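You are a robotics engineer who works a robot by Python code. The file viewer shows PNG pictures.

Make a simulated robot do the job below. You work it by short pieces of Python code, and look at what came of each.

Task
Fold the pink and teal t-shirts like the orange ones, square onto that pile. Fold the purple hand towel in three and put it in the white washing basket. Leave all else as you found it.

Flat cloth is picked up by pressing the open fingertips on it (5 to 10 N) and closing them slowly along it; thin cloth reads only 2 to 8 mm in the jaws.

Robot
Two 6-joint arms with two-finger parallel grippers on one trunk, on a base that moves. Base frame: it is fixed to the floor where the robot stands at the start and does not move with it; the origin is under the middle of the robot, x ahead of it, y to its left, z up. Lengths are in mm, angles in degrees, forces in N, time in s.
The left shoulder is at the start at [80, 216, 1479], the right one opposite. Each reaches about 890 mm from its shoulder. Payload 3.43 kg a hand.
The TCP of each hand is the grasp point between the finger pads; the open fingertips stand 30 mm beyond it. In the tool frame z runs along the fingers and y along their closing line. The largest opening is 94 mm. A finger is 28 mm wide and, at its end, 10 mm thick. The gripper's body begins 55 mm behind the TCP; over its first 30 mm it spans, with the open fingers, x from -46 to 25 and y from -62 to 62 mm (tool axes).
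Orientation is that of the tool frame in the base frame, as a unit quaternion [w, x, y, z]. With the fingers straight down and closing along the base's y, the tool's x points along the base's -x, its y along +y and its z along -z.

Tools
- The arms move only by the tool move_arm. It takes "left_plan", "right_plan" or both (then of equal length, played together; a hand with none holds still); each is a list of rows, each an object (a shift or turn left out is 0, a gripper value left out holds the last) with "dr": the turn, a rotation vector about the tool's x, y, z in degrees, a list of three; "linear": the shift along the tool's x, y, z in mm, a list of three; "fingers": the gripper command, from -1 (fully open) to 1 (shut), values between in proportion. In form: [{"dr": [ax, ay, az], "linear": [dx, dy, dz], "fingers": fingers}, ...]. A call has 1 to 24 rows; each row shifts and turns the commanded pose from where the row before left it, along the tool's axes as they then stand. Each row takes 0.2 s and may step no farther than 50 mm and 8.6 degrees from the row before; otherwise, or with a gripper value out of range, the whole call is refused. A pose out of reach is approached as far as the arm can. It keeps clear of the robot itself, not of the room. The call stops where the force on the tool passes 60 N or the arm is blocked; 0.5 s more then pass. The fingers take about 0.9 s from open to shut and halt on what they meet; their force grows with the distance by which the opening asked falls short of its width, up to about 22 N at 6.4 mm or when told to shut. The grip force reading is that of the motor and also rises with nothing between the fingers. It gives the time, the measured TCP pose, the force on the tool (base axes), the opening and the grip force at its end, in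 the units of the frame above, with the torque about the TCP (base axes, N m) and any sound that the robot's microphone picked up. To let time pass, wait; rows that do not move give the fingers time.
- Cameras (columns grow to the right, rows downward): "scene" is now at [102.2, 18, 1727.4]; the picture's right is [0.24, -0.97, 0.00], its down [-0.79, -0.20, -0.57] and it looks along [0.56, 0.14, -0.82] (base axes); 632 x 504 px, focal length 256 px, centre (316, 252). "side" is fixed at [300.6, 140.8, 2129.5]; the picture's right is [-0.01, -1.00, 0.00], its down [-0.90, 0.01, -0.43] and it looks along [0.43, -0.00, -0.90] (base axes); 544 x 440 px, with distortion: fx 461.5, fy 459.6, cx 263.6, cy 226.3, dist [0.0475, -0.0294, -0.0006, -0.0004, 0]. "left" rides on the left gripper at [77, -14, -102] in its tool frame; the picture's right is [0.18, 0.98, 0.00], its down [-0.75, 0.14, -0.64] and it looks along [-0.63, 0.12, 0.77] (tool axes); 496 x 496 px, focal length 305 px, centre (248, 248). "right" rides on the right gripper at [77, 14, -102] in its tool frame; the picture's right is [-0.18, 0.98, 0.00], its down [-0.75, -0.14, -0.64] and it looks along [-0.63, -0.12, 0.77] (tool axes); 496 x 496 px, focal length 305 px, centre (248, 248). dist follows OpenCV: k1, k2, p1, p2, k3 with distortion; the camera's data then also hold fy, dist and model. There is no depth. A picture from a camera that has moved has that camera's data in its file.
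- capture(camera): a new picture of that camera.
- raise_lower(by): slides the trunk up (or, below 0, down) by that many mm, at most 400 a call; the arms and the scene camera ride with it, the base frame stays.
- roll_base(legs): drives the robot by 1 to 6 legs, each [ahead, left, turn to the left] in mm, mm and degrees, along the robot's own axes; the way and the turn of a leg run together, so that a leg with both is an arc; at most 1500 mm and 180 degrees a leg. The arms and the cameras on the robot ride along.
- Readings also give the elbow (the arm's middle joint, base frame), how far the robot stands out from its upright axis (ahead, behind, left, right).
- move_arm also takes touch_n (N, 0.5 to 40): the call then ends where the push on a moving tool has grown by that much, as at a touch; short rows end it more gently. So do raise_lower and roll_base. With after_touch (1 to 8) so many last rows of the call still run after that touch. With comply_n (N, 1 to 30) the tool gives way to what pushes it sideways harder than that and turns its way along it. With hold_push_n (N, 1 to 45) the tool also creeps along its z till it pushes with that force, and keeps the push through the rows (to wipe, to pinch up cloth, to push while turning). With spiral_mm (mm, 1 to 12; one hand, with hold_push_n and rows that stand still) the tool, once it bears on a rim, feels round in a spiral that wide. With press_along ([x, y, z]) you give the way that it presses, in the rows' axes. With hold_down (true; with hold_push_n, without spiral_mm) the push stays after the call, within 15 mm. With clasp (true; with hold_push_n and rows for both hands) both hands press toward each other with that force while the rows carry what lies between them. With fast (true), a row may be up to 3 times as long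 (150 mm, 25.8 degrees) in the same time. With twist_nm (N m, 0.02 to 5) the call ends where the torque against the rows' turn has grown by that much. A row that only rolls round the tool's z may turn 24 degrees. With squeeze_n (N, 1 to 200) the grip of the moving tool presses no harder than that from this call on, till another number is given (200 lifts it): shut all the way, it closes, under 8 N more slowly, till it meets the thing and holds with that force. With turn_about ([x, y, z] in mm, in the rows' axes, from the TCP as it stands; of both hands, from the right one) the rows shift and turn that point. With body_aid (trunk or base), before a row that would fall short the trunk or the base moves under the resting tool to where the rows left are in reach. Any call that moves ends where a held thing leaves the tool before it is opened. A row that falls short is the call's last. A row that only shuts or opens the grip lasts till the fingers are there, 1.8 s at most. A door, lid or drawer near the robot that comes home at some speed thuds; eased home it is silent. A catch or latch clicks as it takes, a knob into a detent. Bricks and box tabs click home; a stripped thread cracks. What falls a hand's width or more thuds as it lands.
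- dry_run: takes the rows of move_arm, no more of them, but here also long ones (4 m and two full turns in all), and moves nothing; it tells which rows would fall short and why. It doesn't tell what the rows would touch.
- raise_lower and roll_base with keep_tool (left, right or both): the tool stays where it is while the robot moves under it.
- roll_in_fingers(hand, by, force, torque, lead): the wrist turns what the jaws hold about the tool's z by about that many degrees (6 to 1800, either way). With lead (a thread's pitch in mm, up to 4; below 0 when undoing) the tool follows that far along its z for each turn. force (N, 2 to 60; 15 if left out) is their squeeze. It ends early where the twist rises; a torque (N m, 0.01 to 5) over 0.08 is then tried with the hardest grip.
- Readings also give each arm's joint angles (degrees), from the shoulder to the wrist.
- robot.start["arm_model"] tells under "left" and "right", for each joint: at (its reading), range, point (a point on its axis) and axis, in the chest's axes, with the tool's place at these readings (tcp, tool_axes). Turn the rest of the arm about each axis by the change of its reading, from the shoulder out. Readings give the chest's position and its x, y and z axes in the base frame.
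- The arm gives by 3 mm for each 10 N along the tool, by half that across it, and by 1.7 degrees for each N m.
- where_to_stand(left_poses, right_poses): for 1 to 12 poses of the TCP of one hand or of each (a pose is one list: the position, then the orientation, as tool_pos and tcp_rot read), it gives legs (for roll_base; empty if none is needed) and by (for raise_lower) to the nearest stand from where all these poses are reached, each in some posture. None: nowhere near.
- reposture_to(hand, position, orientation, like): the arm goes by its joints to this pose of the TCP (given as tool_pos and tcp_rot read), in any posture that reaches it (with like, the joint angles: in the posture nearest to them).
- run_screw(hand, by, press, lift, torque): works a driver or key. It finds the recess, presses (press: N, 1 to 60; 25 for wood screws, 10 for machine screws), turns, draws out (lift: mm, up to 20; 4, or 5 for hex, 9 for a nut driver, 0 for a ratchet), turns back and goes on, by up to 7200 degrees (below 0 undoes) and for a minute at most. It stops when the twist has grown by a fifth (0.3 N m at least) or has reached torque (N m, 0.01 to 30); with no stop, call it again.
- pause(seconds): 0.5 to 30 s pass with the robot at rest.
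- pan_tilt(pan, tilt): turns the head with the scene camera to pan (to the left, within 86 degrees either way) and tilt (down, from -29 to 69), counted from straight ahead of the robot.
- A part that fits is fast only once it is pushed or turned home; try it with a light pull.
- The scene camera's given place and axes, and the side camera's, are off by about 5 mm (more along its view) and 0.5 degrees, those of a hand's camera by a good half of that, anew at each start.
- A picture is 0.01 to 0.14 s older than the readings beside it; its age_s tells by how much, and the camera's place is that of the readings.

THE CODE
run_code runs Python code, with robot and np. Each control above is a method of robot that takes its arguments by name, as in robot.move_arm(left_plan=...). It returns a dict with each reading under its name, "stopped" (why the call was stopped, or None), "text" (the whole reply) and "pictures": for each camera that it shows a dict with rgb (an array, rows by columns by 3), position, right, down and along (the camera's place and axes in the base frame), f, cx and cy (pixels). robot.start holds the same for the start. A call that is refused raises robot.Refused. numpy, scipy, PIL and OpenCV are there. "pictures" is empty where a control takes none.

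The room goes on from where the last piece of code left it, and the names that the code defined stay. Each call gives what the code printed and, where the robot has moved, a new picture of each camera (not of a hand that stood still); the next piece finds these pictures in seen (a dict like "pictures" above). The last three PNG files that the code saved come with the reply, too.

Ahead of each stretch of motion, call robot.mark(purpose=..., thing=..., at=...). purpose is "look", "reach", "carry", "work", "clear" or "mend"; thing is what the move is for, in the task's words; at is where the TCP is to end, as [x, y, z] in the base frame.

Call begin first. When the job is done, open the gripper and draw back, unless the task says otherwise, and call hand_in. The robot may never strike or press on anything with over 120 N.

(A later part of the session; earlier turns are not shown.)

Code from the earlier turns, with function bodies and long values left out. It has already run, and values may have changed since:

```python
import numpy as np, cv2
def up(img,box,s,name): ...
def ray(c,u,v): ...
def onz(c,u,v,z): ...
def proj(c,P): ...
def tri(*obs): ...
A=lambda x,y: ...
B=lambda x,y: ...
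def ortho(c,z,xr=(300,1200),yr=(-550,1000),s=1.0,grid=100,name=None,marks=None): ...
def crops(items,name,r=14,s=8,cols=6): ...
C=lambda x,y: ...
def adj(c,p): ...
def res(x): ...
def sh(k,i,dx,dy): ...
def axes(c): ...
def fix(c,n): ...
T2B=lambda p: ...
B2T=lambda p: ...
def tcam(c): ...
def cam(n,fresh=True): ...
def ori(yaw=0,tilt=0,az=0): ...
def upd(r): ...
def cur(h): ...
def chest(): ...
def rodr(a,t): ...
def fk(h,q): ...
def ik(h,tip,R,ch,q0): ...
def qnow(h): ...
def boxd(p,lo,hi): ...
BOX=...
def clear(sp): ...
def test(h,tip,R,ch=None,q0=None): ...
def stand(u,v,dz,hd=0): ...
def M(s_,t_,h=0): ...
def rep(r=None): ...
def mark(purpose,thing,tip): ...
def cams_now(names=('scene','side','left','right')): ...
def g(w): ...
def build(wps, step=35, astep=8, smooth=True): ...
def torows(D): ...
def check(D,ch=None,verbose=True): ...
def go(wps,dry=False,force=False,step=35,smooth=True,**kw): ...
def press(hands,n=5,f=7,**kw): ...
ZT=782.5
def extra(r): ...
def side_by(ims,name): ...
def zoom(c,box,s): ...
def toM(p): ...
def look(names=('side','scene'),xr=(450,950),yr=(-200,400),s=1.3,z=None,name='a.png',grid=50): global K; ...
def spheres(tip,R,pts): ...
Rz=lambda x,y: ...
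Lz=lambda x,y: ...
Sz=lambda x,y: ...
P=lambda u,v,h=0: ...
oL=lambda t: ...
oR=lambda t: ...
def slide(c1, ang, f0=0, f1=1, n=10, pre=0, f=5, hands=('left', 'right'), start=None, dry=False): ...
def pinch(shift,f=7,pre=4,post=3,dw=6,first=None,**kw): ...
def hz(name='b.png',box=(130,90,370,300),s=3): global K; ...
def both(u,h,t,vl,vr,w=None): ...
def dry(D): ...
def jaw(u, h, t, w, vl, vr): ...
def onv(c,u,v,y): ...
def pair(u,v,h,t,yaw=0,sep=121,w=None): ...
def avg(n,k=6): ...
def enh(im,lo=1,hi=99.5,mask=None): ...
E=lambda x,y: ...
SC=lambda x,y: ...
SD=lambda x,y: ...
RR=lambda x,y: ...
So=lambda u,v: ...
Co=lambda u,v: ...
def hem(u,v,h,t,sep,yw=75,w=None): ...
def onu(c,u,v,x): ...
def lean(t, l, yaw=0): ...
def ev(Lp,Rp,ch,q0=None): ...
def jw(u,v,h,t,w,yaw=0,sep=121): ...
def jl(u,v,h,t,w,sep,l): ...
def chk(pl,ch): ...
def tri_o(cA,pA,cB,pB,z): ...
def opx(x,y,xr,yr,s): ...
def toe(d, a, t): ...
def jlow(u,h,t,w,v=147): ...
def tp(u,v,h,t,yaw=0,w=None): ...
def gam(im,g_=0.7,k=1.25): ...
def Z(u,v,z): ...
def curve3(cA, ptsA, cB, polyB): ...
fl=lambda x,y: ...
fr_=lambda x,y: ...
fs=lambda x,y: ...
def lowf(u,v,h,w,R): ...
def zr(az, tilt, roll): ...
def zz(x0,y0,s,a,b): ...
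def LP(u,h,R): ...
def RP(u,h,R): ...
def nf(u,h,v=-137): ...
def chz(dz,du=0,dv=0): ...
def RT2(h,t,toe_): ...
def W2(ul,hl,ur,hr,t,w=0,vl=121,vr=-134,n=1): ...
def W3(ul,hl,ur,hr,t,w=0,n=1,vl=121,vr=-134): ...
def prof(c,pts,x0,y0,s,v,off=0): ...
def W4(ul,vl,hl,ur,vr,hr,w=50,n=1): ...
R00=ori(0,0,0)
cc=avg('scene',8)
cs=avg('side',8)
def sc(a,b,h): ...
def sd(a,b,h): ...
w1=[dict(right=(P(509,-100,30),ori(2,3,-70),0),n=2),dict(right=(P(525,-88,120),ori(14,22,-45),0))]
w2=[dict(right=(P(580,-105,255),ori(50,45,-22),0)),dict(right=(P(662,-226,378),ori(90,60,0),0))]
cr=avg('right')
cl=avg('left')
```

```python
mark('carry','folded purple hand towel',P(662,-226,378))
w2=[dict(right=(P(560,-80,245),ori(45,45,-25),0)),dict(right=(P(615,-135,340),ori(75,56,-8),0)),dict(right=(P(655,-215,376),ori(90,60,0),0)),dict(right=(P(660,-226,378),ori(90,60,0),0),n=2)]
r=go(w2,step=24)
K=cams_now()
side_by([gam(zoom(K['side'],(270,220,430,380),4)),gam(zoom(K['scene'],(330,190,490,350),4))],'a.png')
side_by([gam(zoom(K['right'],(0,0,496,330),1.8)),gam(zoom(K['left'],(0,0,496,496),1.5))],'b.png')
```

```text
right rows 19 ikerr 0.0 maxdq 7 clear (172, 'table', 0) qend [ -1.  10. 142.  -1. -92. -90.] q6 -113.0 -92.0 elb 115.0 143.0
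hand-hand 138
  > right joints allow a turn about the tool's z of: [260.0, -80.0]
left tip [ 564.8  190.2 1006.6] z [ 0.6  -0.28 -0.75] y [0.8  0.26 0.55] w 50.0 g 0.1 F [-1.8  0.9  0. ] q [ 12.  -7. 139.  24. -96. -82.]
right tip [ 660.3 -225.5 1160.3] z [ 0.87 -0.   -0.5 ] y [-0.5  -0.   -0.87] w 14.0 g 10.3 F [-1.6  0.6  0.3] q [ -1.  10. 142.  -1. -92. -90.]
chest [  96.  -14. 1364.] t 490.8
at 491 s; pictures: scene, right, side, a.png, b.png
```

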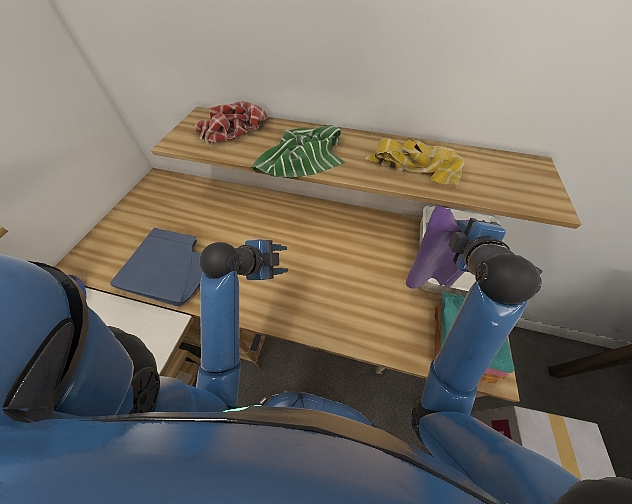

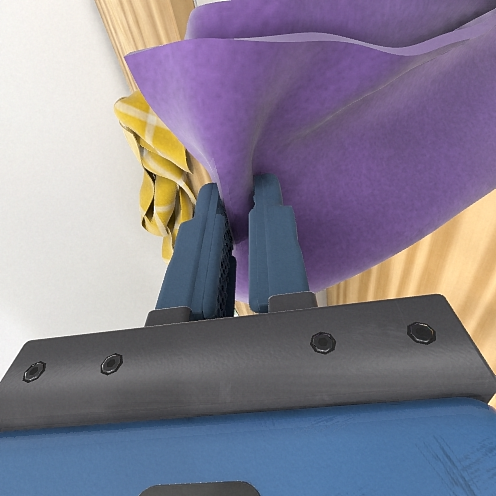

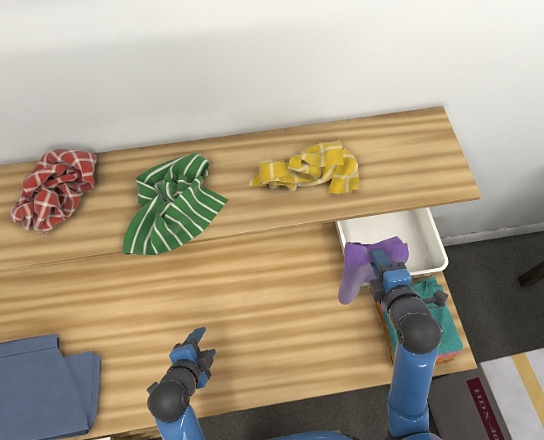

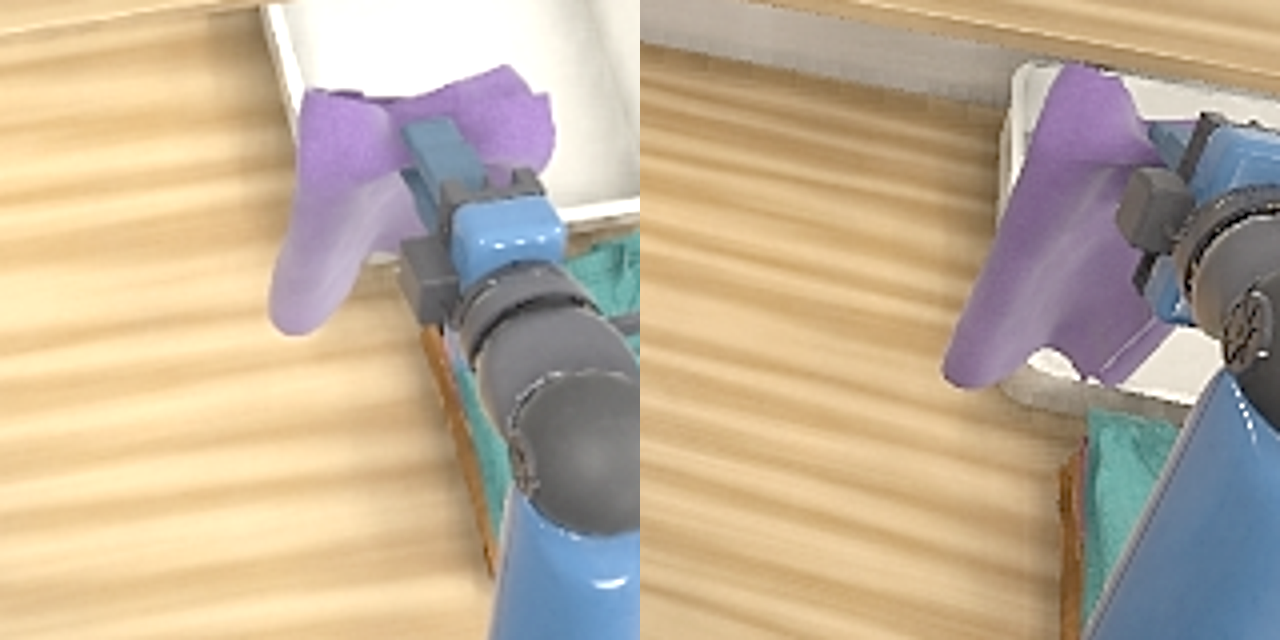

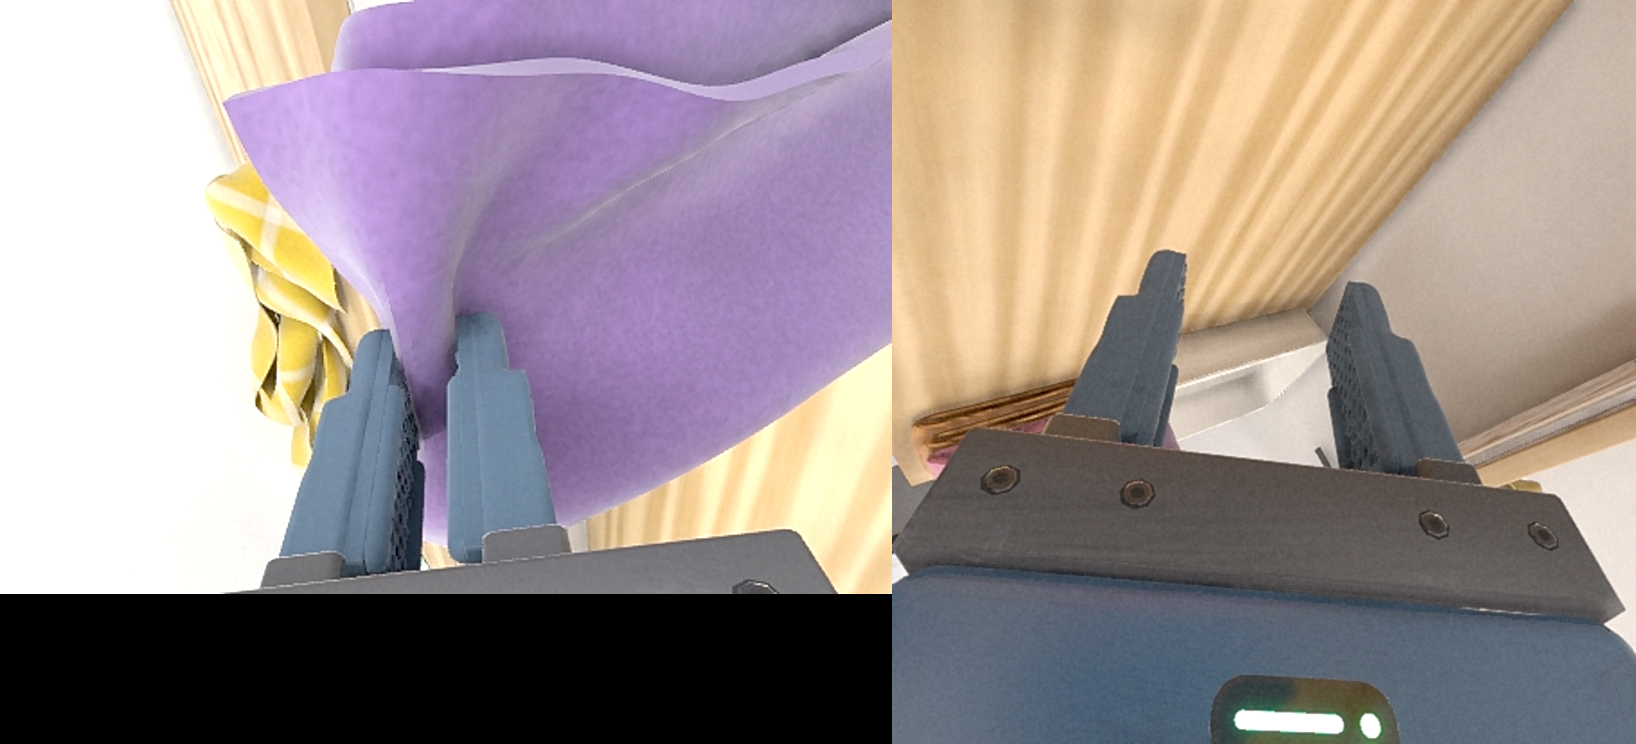

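```python
cs=avg('side',6);cc=avg('scene',6)
side_by([gam(zoom(cs,(320,225,430,320),7.5)),gam(zoom(cc,(390,195,500,305),7))],'a.png')
for nm,(a,b,c_,d) in dict(left_bottom=(295,335,965-640,387),left_top=(310,92,1075-640,65)).items():
    p,e=tri((cs,*zz(270,220,4,a,b)),(cc,*zz(330,190,4,c_,d)));print(nm,(p-[0,0,ZT]).round(),e)
rep()
```

```text
left_bottom [ 621. -185.  139.] [3.2, 3.2]
left_top [ 688. -165.  405.] [2.1, 2.1]
left tip [ 564.8  190.2 1006.6] z [ 0.6  -0.28 -0.75] y [0.8  0.26 0.55] w 50.0 g 0.1 F [-1.8  0.9  0. ] q [ 12.  -7. 139.  24. -96. -82.]
right tip [ 660.3 -225.5 1160.3] z [ 0.87 -0.   -0.5 ] y [-0.5  -0.   -0.87] w 14.0 g 10.3 F [-1.6  0.6  0.3] q [ -1.  10. 142.  -1. -92. -90.]
chest [  96.  -14. 1364.] t 490.8
at 493 s; pictures: a.png
```

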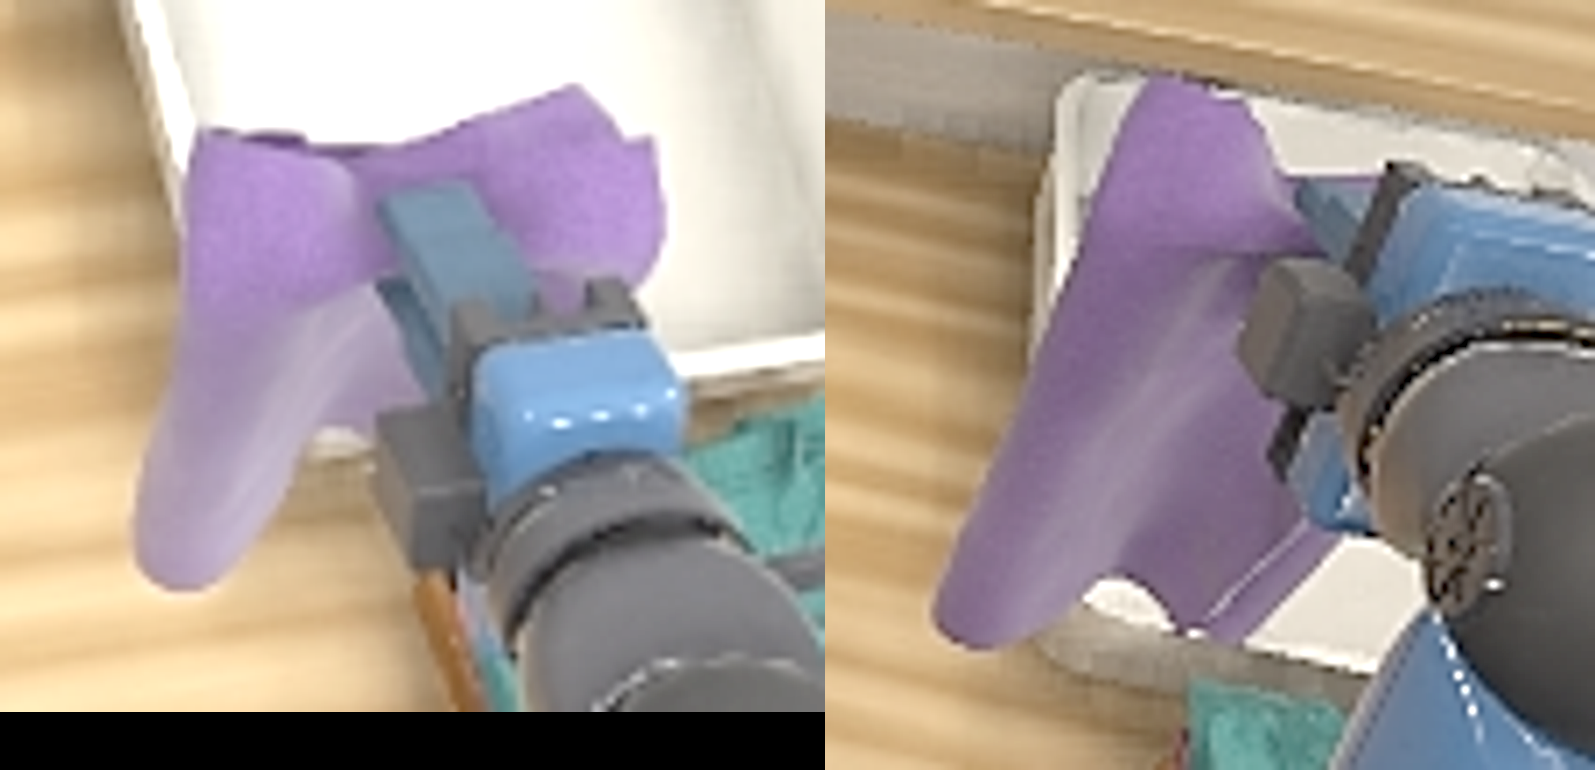

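```python
for nm,(a,b) in dict(lt=(980,648),mid=(1110,572),flap=(1190,630),rt=(1235,640)).items(): print(nm,(onz(cc,*zz(390,195,7,a-825,b),ZT+139)-[0,0,ZT]).round())
mark('carry','folded purple hand towel',P(715,-374,378))
r=upd(robot.roll_base(legs=[[52,-150,0]]));extra(r);rep(r)
K=cams_now()
side_by([gam(zoom(K['side'],(320,180,480,340),4.5)),gam(zoom(K['scene'],(330,170,510,350),4))],'a.png')
```

```text
lt [ 619. -191.  139.]
mid [ 672. -245.  139.]
flap [ 651. -279.  139.]
rt [ 651. -297.  139.]
left tip [ 617.9   43.7 1006.6] z [ 0.6  -0.28 -0.75] y [0.8  0.26 0.55] w 50.0 g 0.0 F [-1.6 -0.4  0.9] q [ 12.  -7. 139.  24. -96. -82.]
right tip [ 714.7 -371.8 1159.9] z [ 0.87  0.   -0.5 ] y [-0.5   0.   -0.87] w 14.0 g 10.4 F [-1.2 -0.3  1.1] q [ -1.  10. 142.  -1. -92. -90.]
chest [ 150. -162. 1364.] t 495.4
at 496 s; pictures: scene, right, left, side, a.png
```

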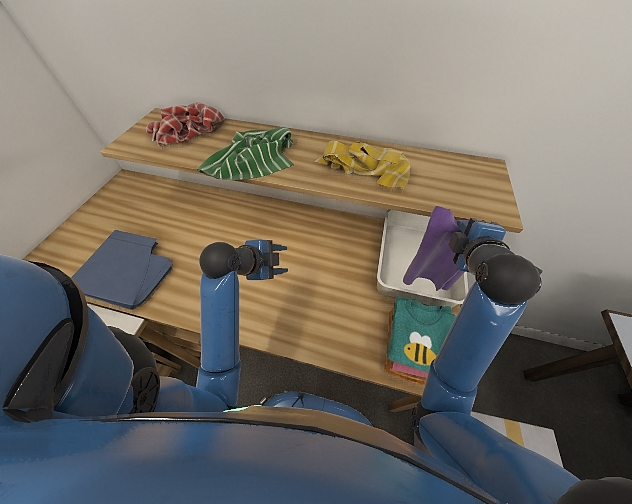

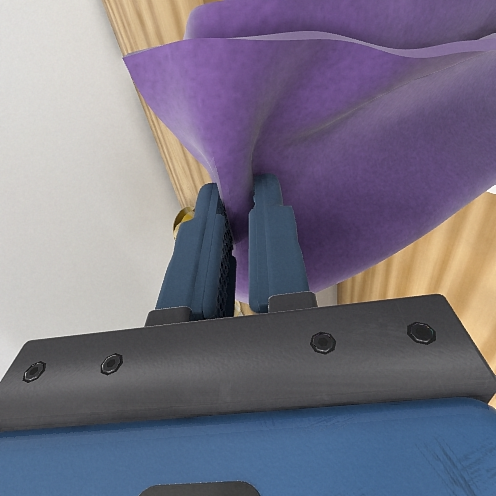

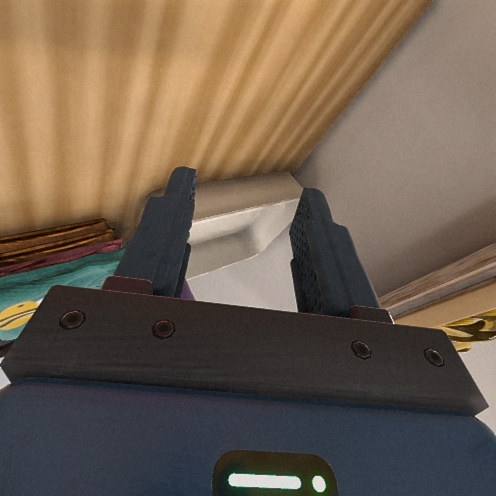

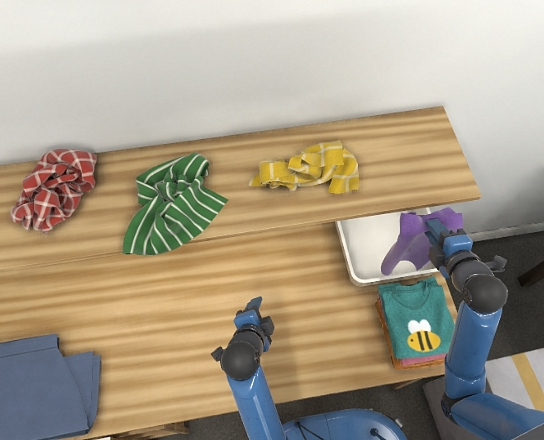

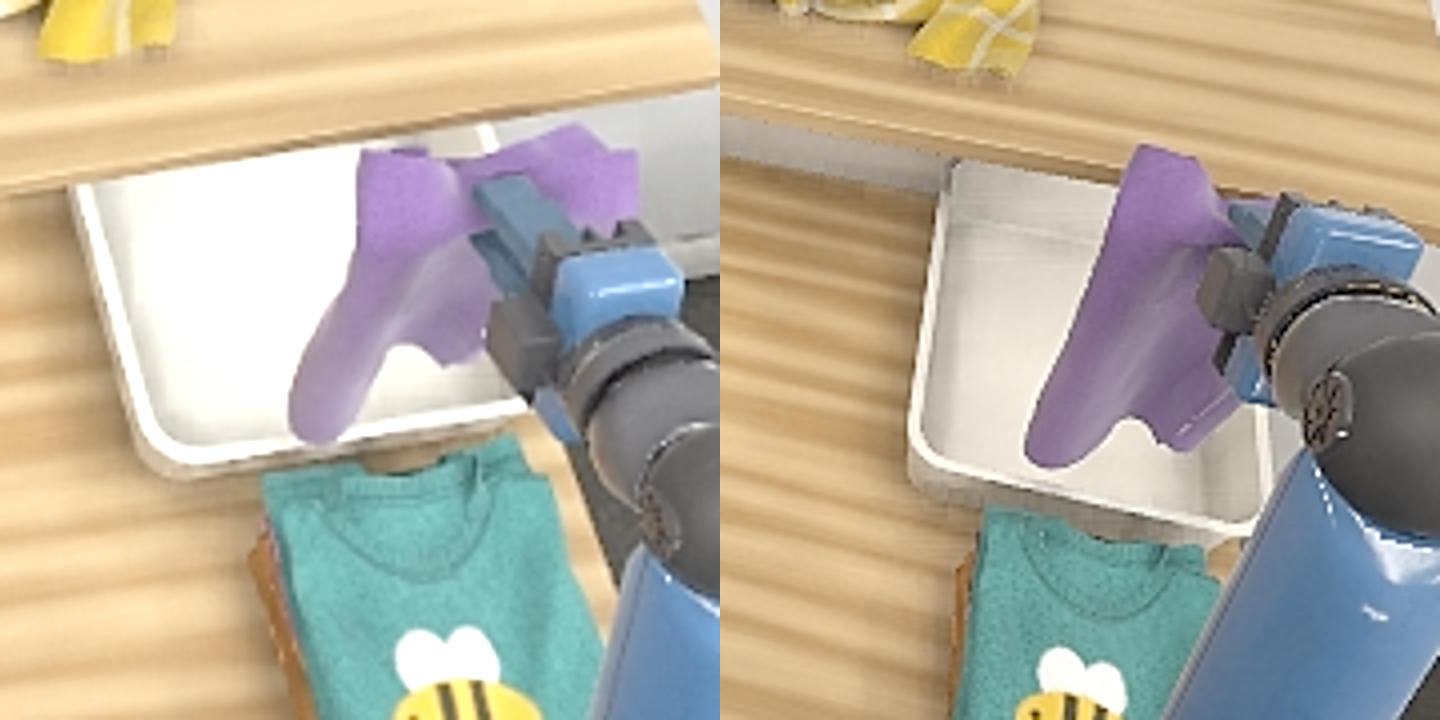

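```python
mark('carry','folded purple hand towel',P(735,-372,285))
r=go([dict(right=(P(736,-372,375),ori(76,60,-14),0),n=4)])
r=upd(robot.raise_lower(by=-90));extra(r);rep(r)
K=cams_now()
side_by([gam(zoom(K['side'],(320,180,480,340),4.5)),gam(zoom(K['scene'],(350,180,530,360),4))],'a.png')
```

```text
right rows 4 ikerr 0.0 maxdq 5 clear (120, 'pile', 4) qend [-10.  13. 136. -21. -92. -78.] q6 -92.0 -91.0 elb 136.0 142.0
hand-hand 325
  > right joints allow a turn about the tool's z of: [250.0, -90.0]
left tip [ 617.5   45.4 1006.5] z [ 0.6  -0.28 -0.75] y [0.8  0.26 0.55] w 50.0 g 0.0 F [-2.4 -1.   0.1] q [ 12.  -7. 139.  24. -96. -82.]
right tip [ 735.9 -370.1 1158.1] z [ 0.84 -0.21 -0.5 ] y [-0.48  0.12 -0.87] w 14.0 g 10.2 F [-0.6  0.2  0.4] q [-10.  14. 136. -21. -92. -78.]
chest [ 149. -161. 1364.] t 497.3
left tip [617.5  44.8 917.4] z [ 0.6  -0.28 -0.75] y [0.8  0.26 0.55] w 50.0 g 0.1 F [-2.  -0.1  2.4] q [ 12.  -7. 139.  24. -96. -82.]
right tip [ 736.  -370.8 1068.5] z [ 0.84 -0.21 -0.5 ] y [-0.48  0.12 -0.87] w 14.0 g 10.1 F [-0.8  0.  -0.1] q [-10.  14. 136. -20. -92. -78.]
chest [ 149. -161. 1274.] t 499.0
at 500 s; pictures: scene, right, left, side, a.png
```

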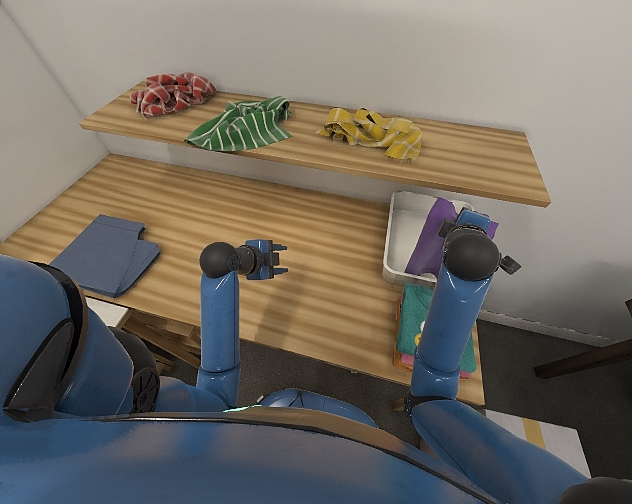

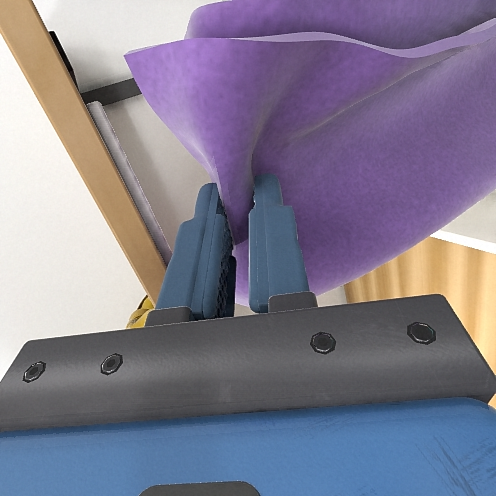

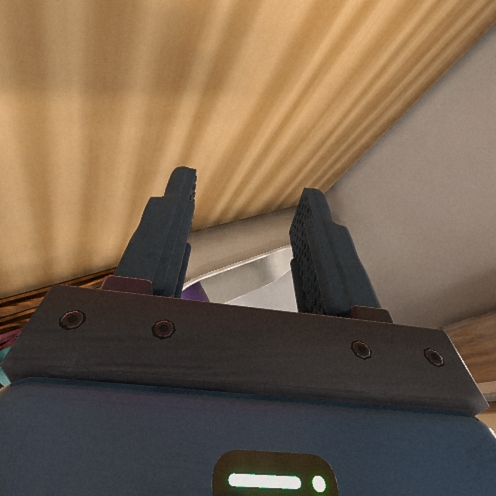

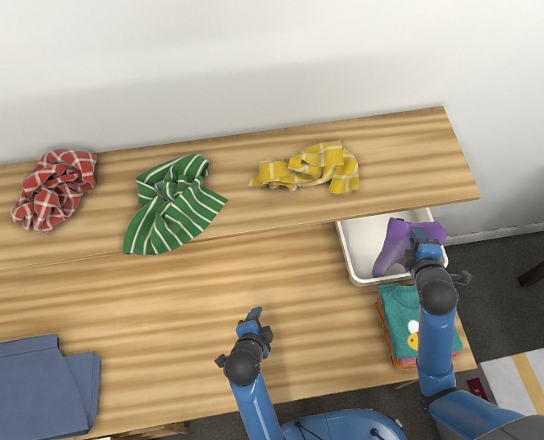

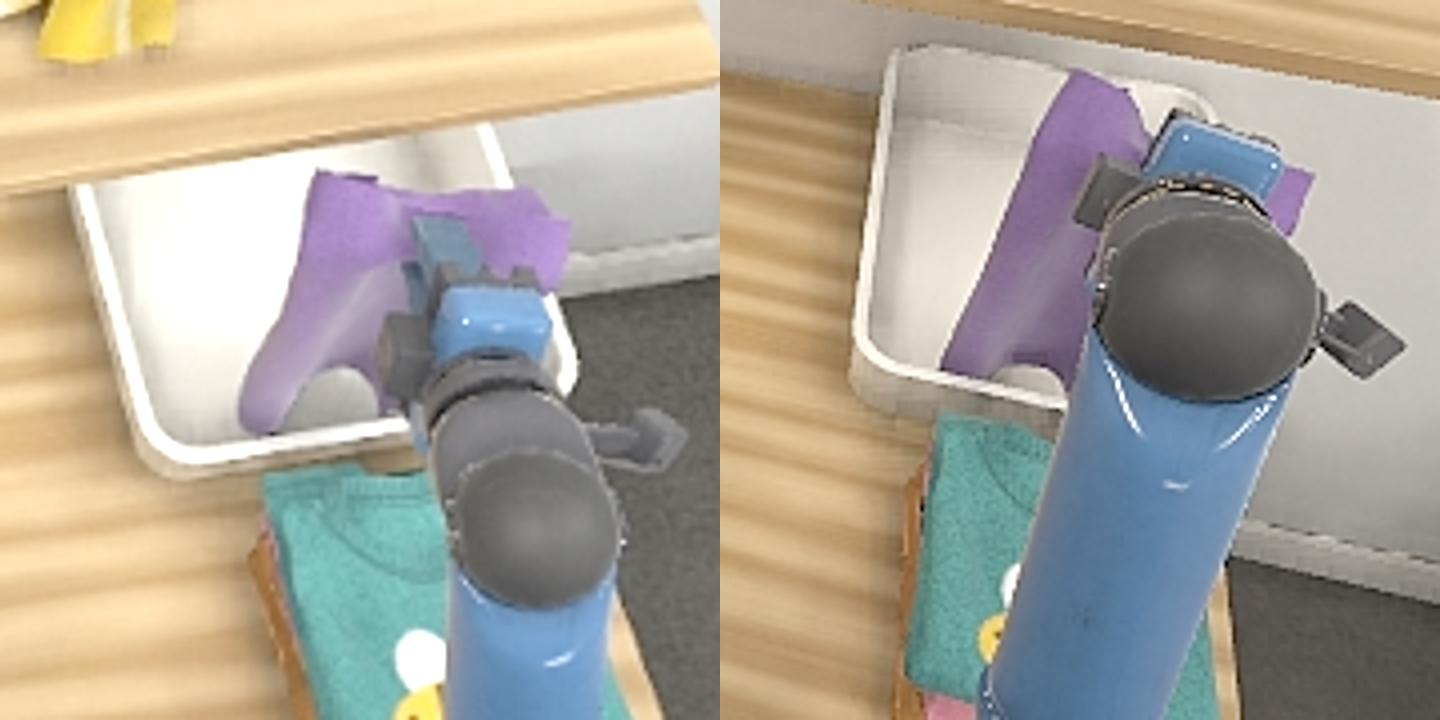

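```python
cr=avg('right');print((cr['position']-np.array([0,0,ZT])).round())
side_by([gam(zoom(cr,(0,0,200,200),5))],'a.png')
for a,b in((80,92),(135,80),(137,94),(85,103)): print('wall leg',(onu(cr,a,b,1060)-[0,0,ZT]).round())
for a,b in((50,33),(56,33),(76,85)):
    print('arm',[(onu(cr,a,b,u)-[0,0,ZT]).round().tolist() for u in(800,850,950)])
```

```text
[ 601. -417.  338.]
wall leg [1060. -476.  324.]
wall leg [1060. -471.  256.]
wall leg [1060. -456.  261.]
wall leg [1060. -463.  324.]
arm [[800.0, -469.0, 332.0], [850.0, -482.0, 331.0], [950.0, -509.0, 328.0]]
arm [[800.0, -469.0, 330.0], [850.0, -482.0, 327.0], [950.0, -508.0, 323.0]]
arm [[800.0, -446.0, 332.0], [850.0, -453.0, 331.0], [950.0, -468.0, 328.0]]
at 500 s; pictures: a.png
```

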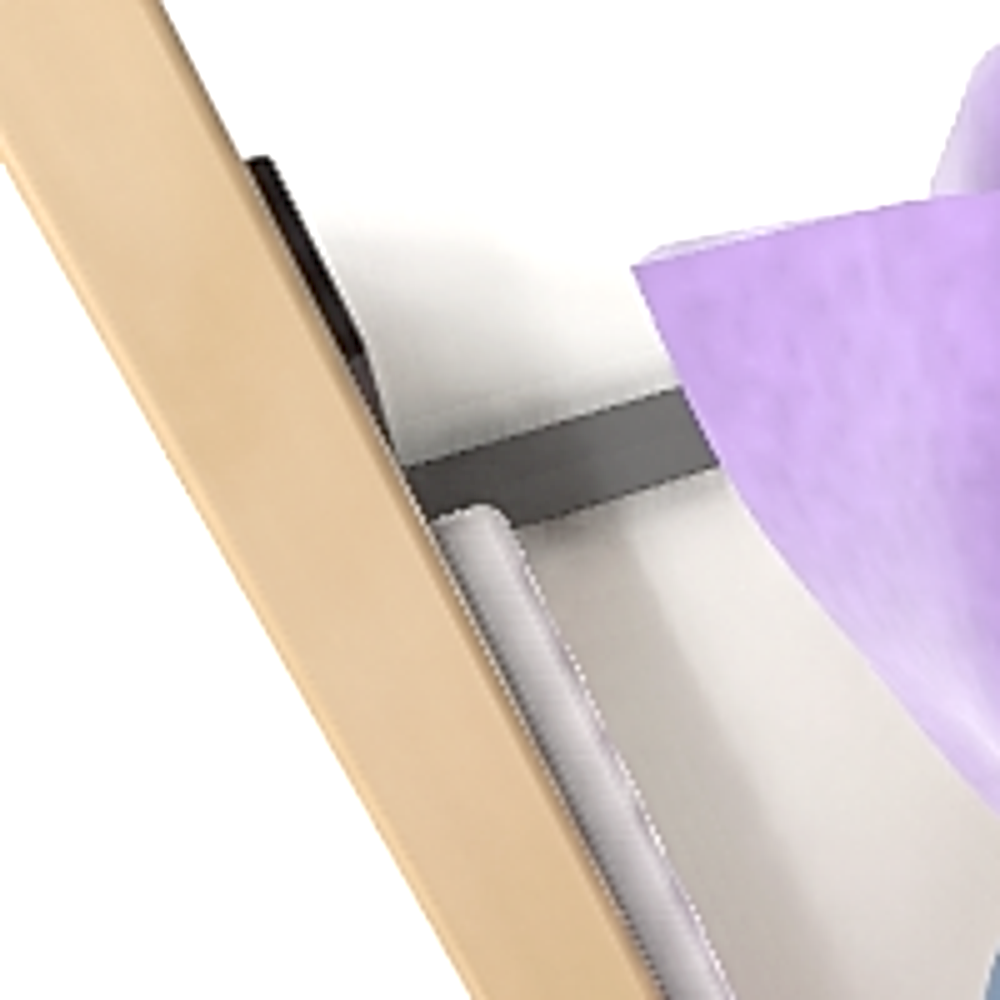

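```python
BOX['lamp']=([800,-480,ZT+305],[1065,600,ZT+330])
VB=-372
wa=[dict(right=(P(706,VB,262),ori(80,58,-10),0),n=3),dict(right=(P(704,VB,246),ori(82,57,-8),0),n=2),dict(right=(P(735,VB,228),ori(85,56,-5),0),n=2),dict(right=(P(785,VB,198),ori(88,54,-2),0),n=3)]
wb=[dict(right=(P(848,VB,143),ori(90,46,0),0)),dict(right=(P(902,VB,82),ori(90,38,0),0)),dict(right=(P(930,VB,45),ori(90,33,0),0)),dict(right=(P(945,VB,22),ori(90,29,0),0))]
D=go(wa+wb,dry=True,step=20);dry(D)
mark('carry','folded purple hand towel',P(785,VB,198))
r=go(wa,step=20)
K=cams_now()
side_by([gam(zoom(K['side'],(320,180,480,340),4.5)),gam(zoom(K['scene'],(360,175,510,325),4.8))],'a.png')
```

```text
right rows 25 ikerr 0.0 maxdq 8 clear (6, 'lamp', 21) qend [ -0.  45.  45.  -0. -61. -90.] q6 -92.0 -61.0 elb 45.0 141.0
hand-hand 325
every row is in reach
right rows 10 ikerr 0.0 maxdq 4 clear (30, 'shelf', 10) qend [ -1.  12. 122.  -3. -80. -87.] q6 -92.0 -80.0 elb 122.0 141.0
hand-hand 325
  > right joints allow a turn about the tool's z of: [260.0, -80.0]
left tip [617.6  44.6 916.7] z [ 0.6  -0.28 -0.75] y [0.8  0.26 0.55] w 50.0 g 0.0 F [-2.  -0.2  0. ] q [ 12.  -7. 139.  24. -96. -82.]
right tip [ 784.5 -372.   980.1] z [ 0.81 -0.04 -0.59] y [-0.59  0.02 -0.81] w 14.0 g 10.8 F [-0.3 -0.5 -0.3] q [ -2.  12. 122.  -4. -80. -87.]
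chest [ 149. -161. 1274.] t 502.4
at 503 s; pictures: scene, right, side, a.png
```

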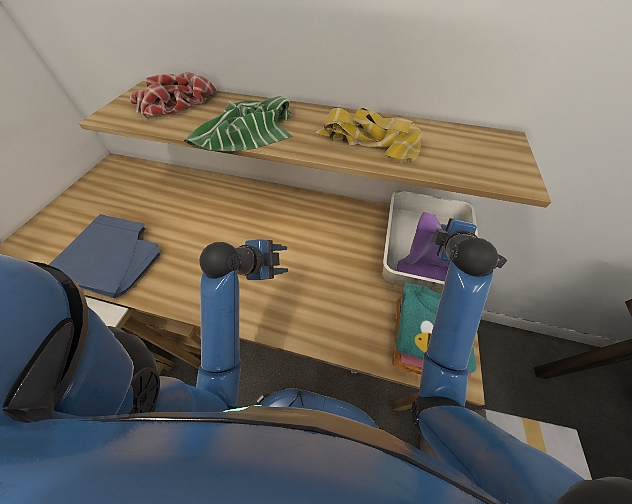

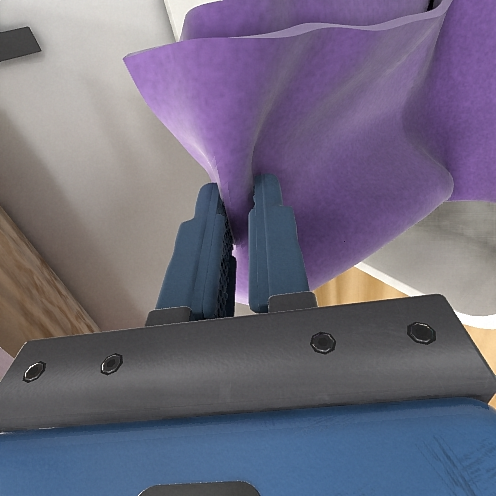

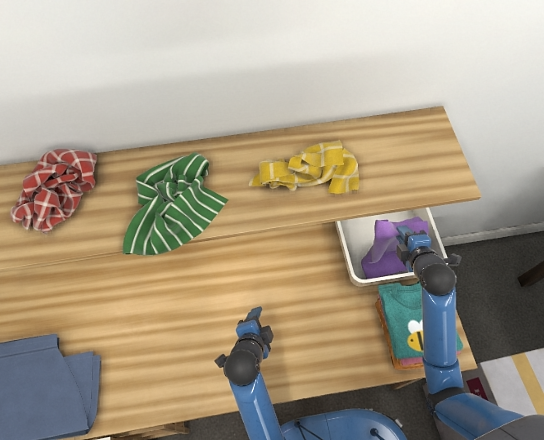

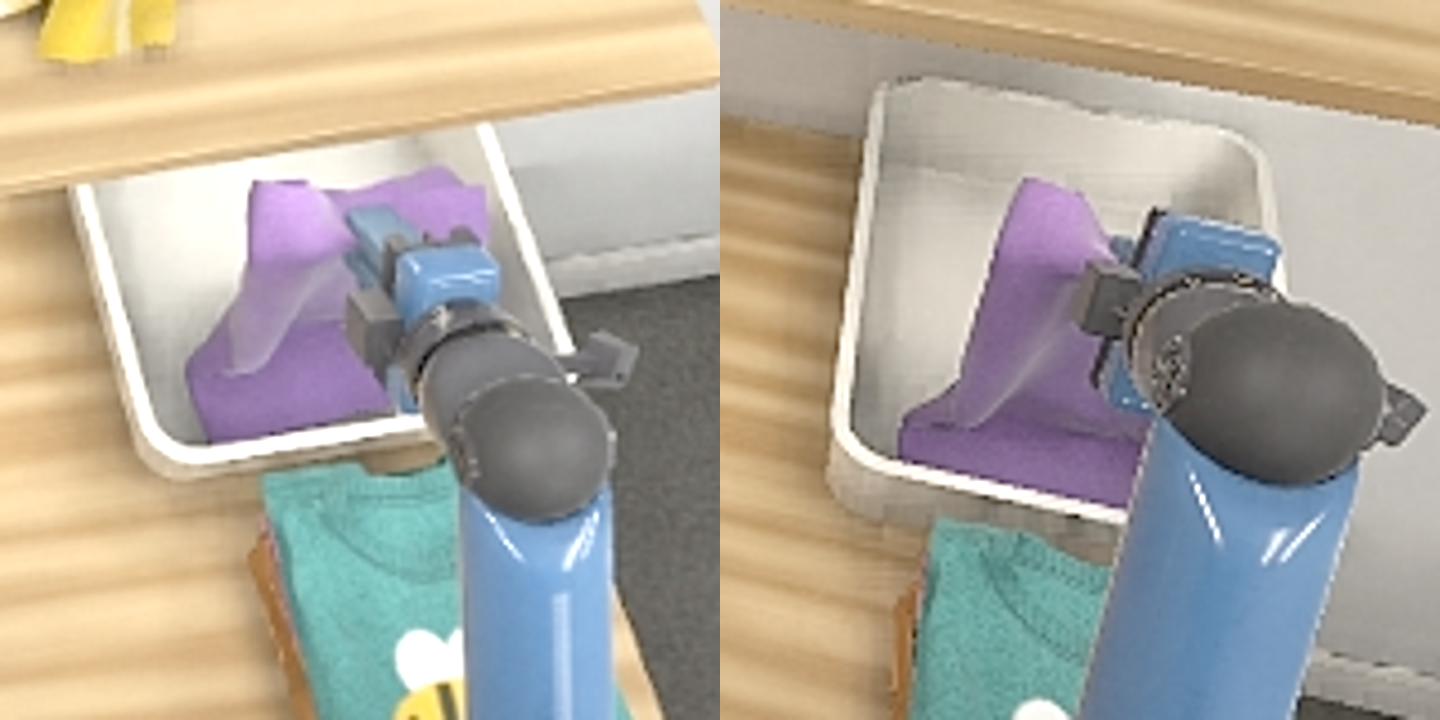

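```python
wb=[dict(right=(P(850,VB,146),ori(90,49,0),0)),dict(right=(P(900,VB,90),ori(90,44,0),0)),dict(right=(P(922,VB,58),ori(90,40,0),0))]
mark('carry','folded purple hand towel',P(922,VB,58))
r=go(wb,step=18)
K=cams_now()
side_by([gam(zoom(K['side'],(320,180,480,340),4.5)),gam(zoom(K['scene'],(360,175,510,325),4.8))],'a.png')
side_by([zoom(avg('right'),(0,0,496,330),2.2)],'b.png')
```

```text
right rows 13 ikerr 0.0 maxdq 4 clear (11, 'lamp', 3) qend [ -0.  32.  71.  -0. -63. -90.] q6 -80.0 -63.0 elb 71.0 122.0
hand-hand 344
  > right joints allow a turn about the tool's z of: [260.0, -80.0]
left tip [617.5  44.8 916.8] z [ 0.6  -0.28 -0.75] y [0.8  0.26 0.55] w 50.0 g 0.2 F [-2.5  0.5 -0.3] q [ 12.  -7. 139.  24. -96. -82.]
right tip [ 921.9 -371.7  840.7] z [ 0.65  0.   -0.76] y [-0.76  0.   -0.65] w 13.6 g 11.2 F [-1.   0.9  1.5] q [ -0.  32.  71.  -0. -63. -90.]
chest [ 149. -161. 1274.] t 506.5
at 506 s; pictures: scene, right, side, a.png, b.png
```

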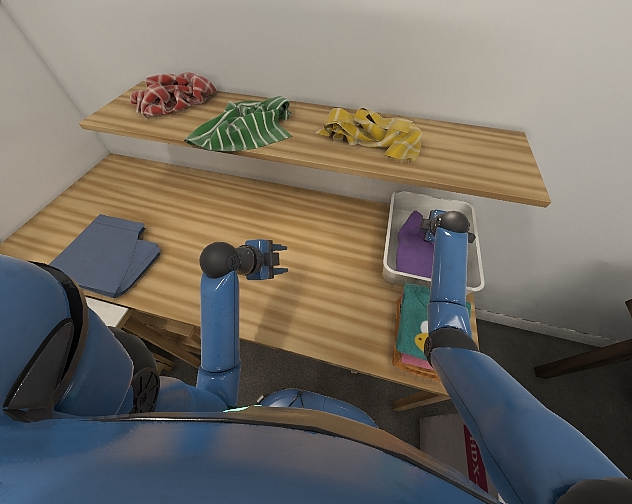

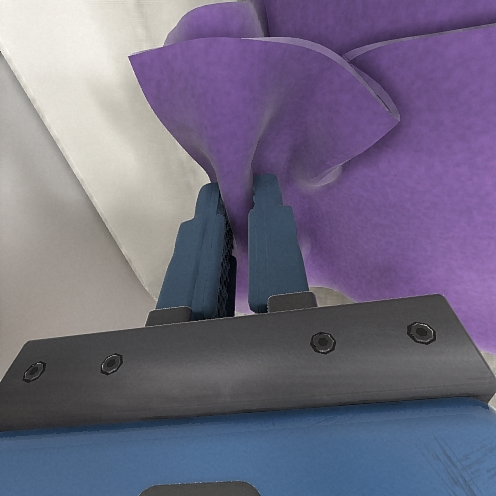

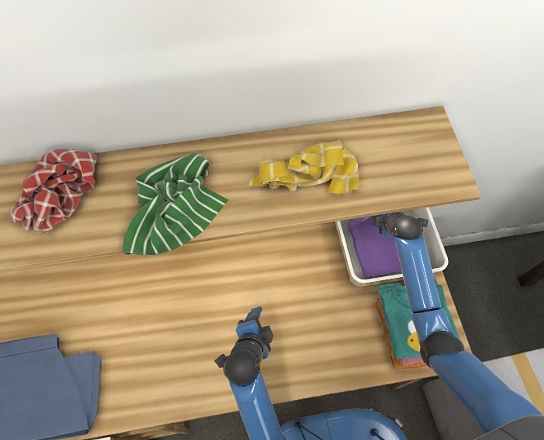

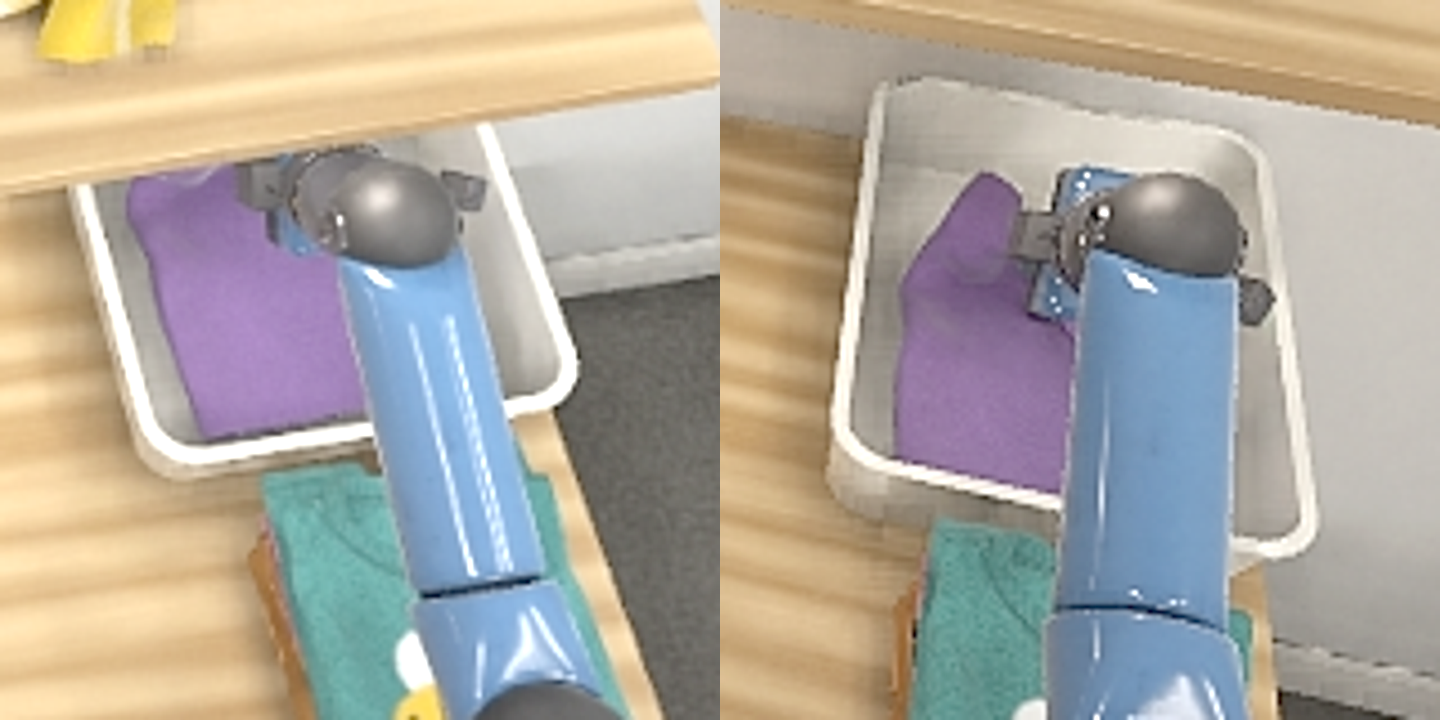

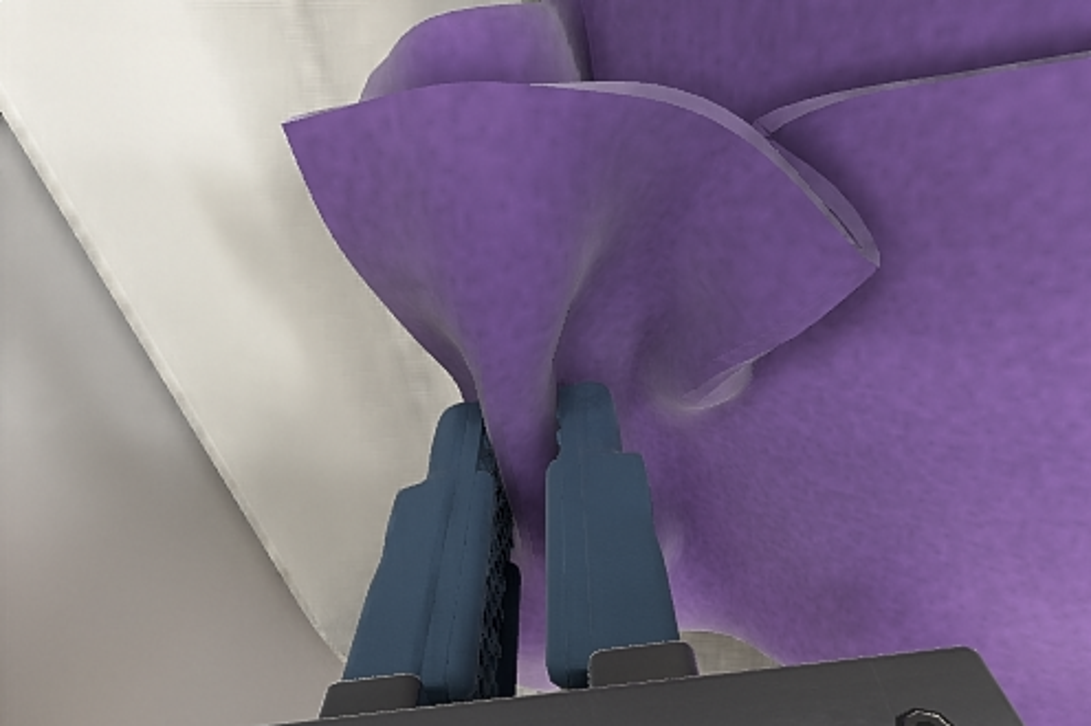

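```python
wb=[dict(right=(P(944,VB,44),ori(90,35,0),0),n=2),dict(right=(P(956,VB,28),ori(90,31,0),0),n=2)]
mark('carry','folded purple hand towel',P(956,VB,28))
r=go(wb,step=15)
K=cams_now()
side_by([gam(zoom(K['side'],(320,180,480,340),4.5)),gam(zoom(K['scene'],(360,175,510,325),4.8))],'a.png')
side_by([zoom(avg('right'),(0,0,496,330),2.2)],'b.png')
```

```text
right rows 4 ikerr 0.0 maxdq 7 clear (20, 'lamp', 1) qend [ -0.  46.  43.  -0. -59. -90.] q6 -63.0 -59.0 elb 43.0 71.0
hand-hand 346
  > right joints allow a turn about the tool's z of: [260.0, -80.0]
left tip [617.5  44.8 916.7] z [ 0.6  -0.28 -0.75] y [0.8  0.26 0.55] w 50.0 g 0.1 F [-2.7 -0.2  1.4] q [ 12.  -7. 139.  24. -96. -82.]
right tip [ 956.8 -372.   811.2] z [ 0.52 -0.   -0.86] y [-0.86 -0.   -0.52] w 13.6 g 10.9 F [0.4 0.4 2. ] q [ -0.  46.  44.  -1. -59. -90.]
chest [ 149. -161. 1274.] t 507.6
at 508 s; pictures: scene, right, side, a.png, b.png
```

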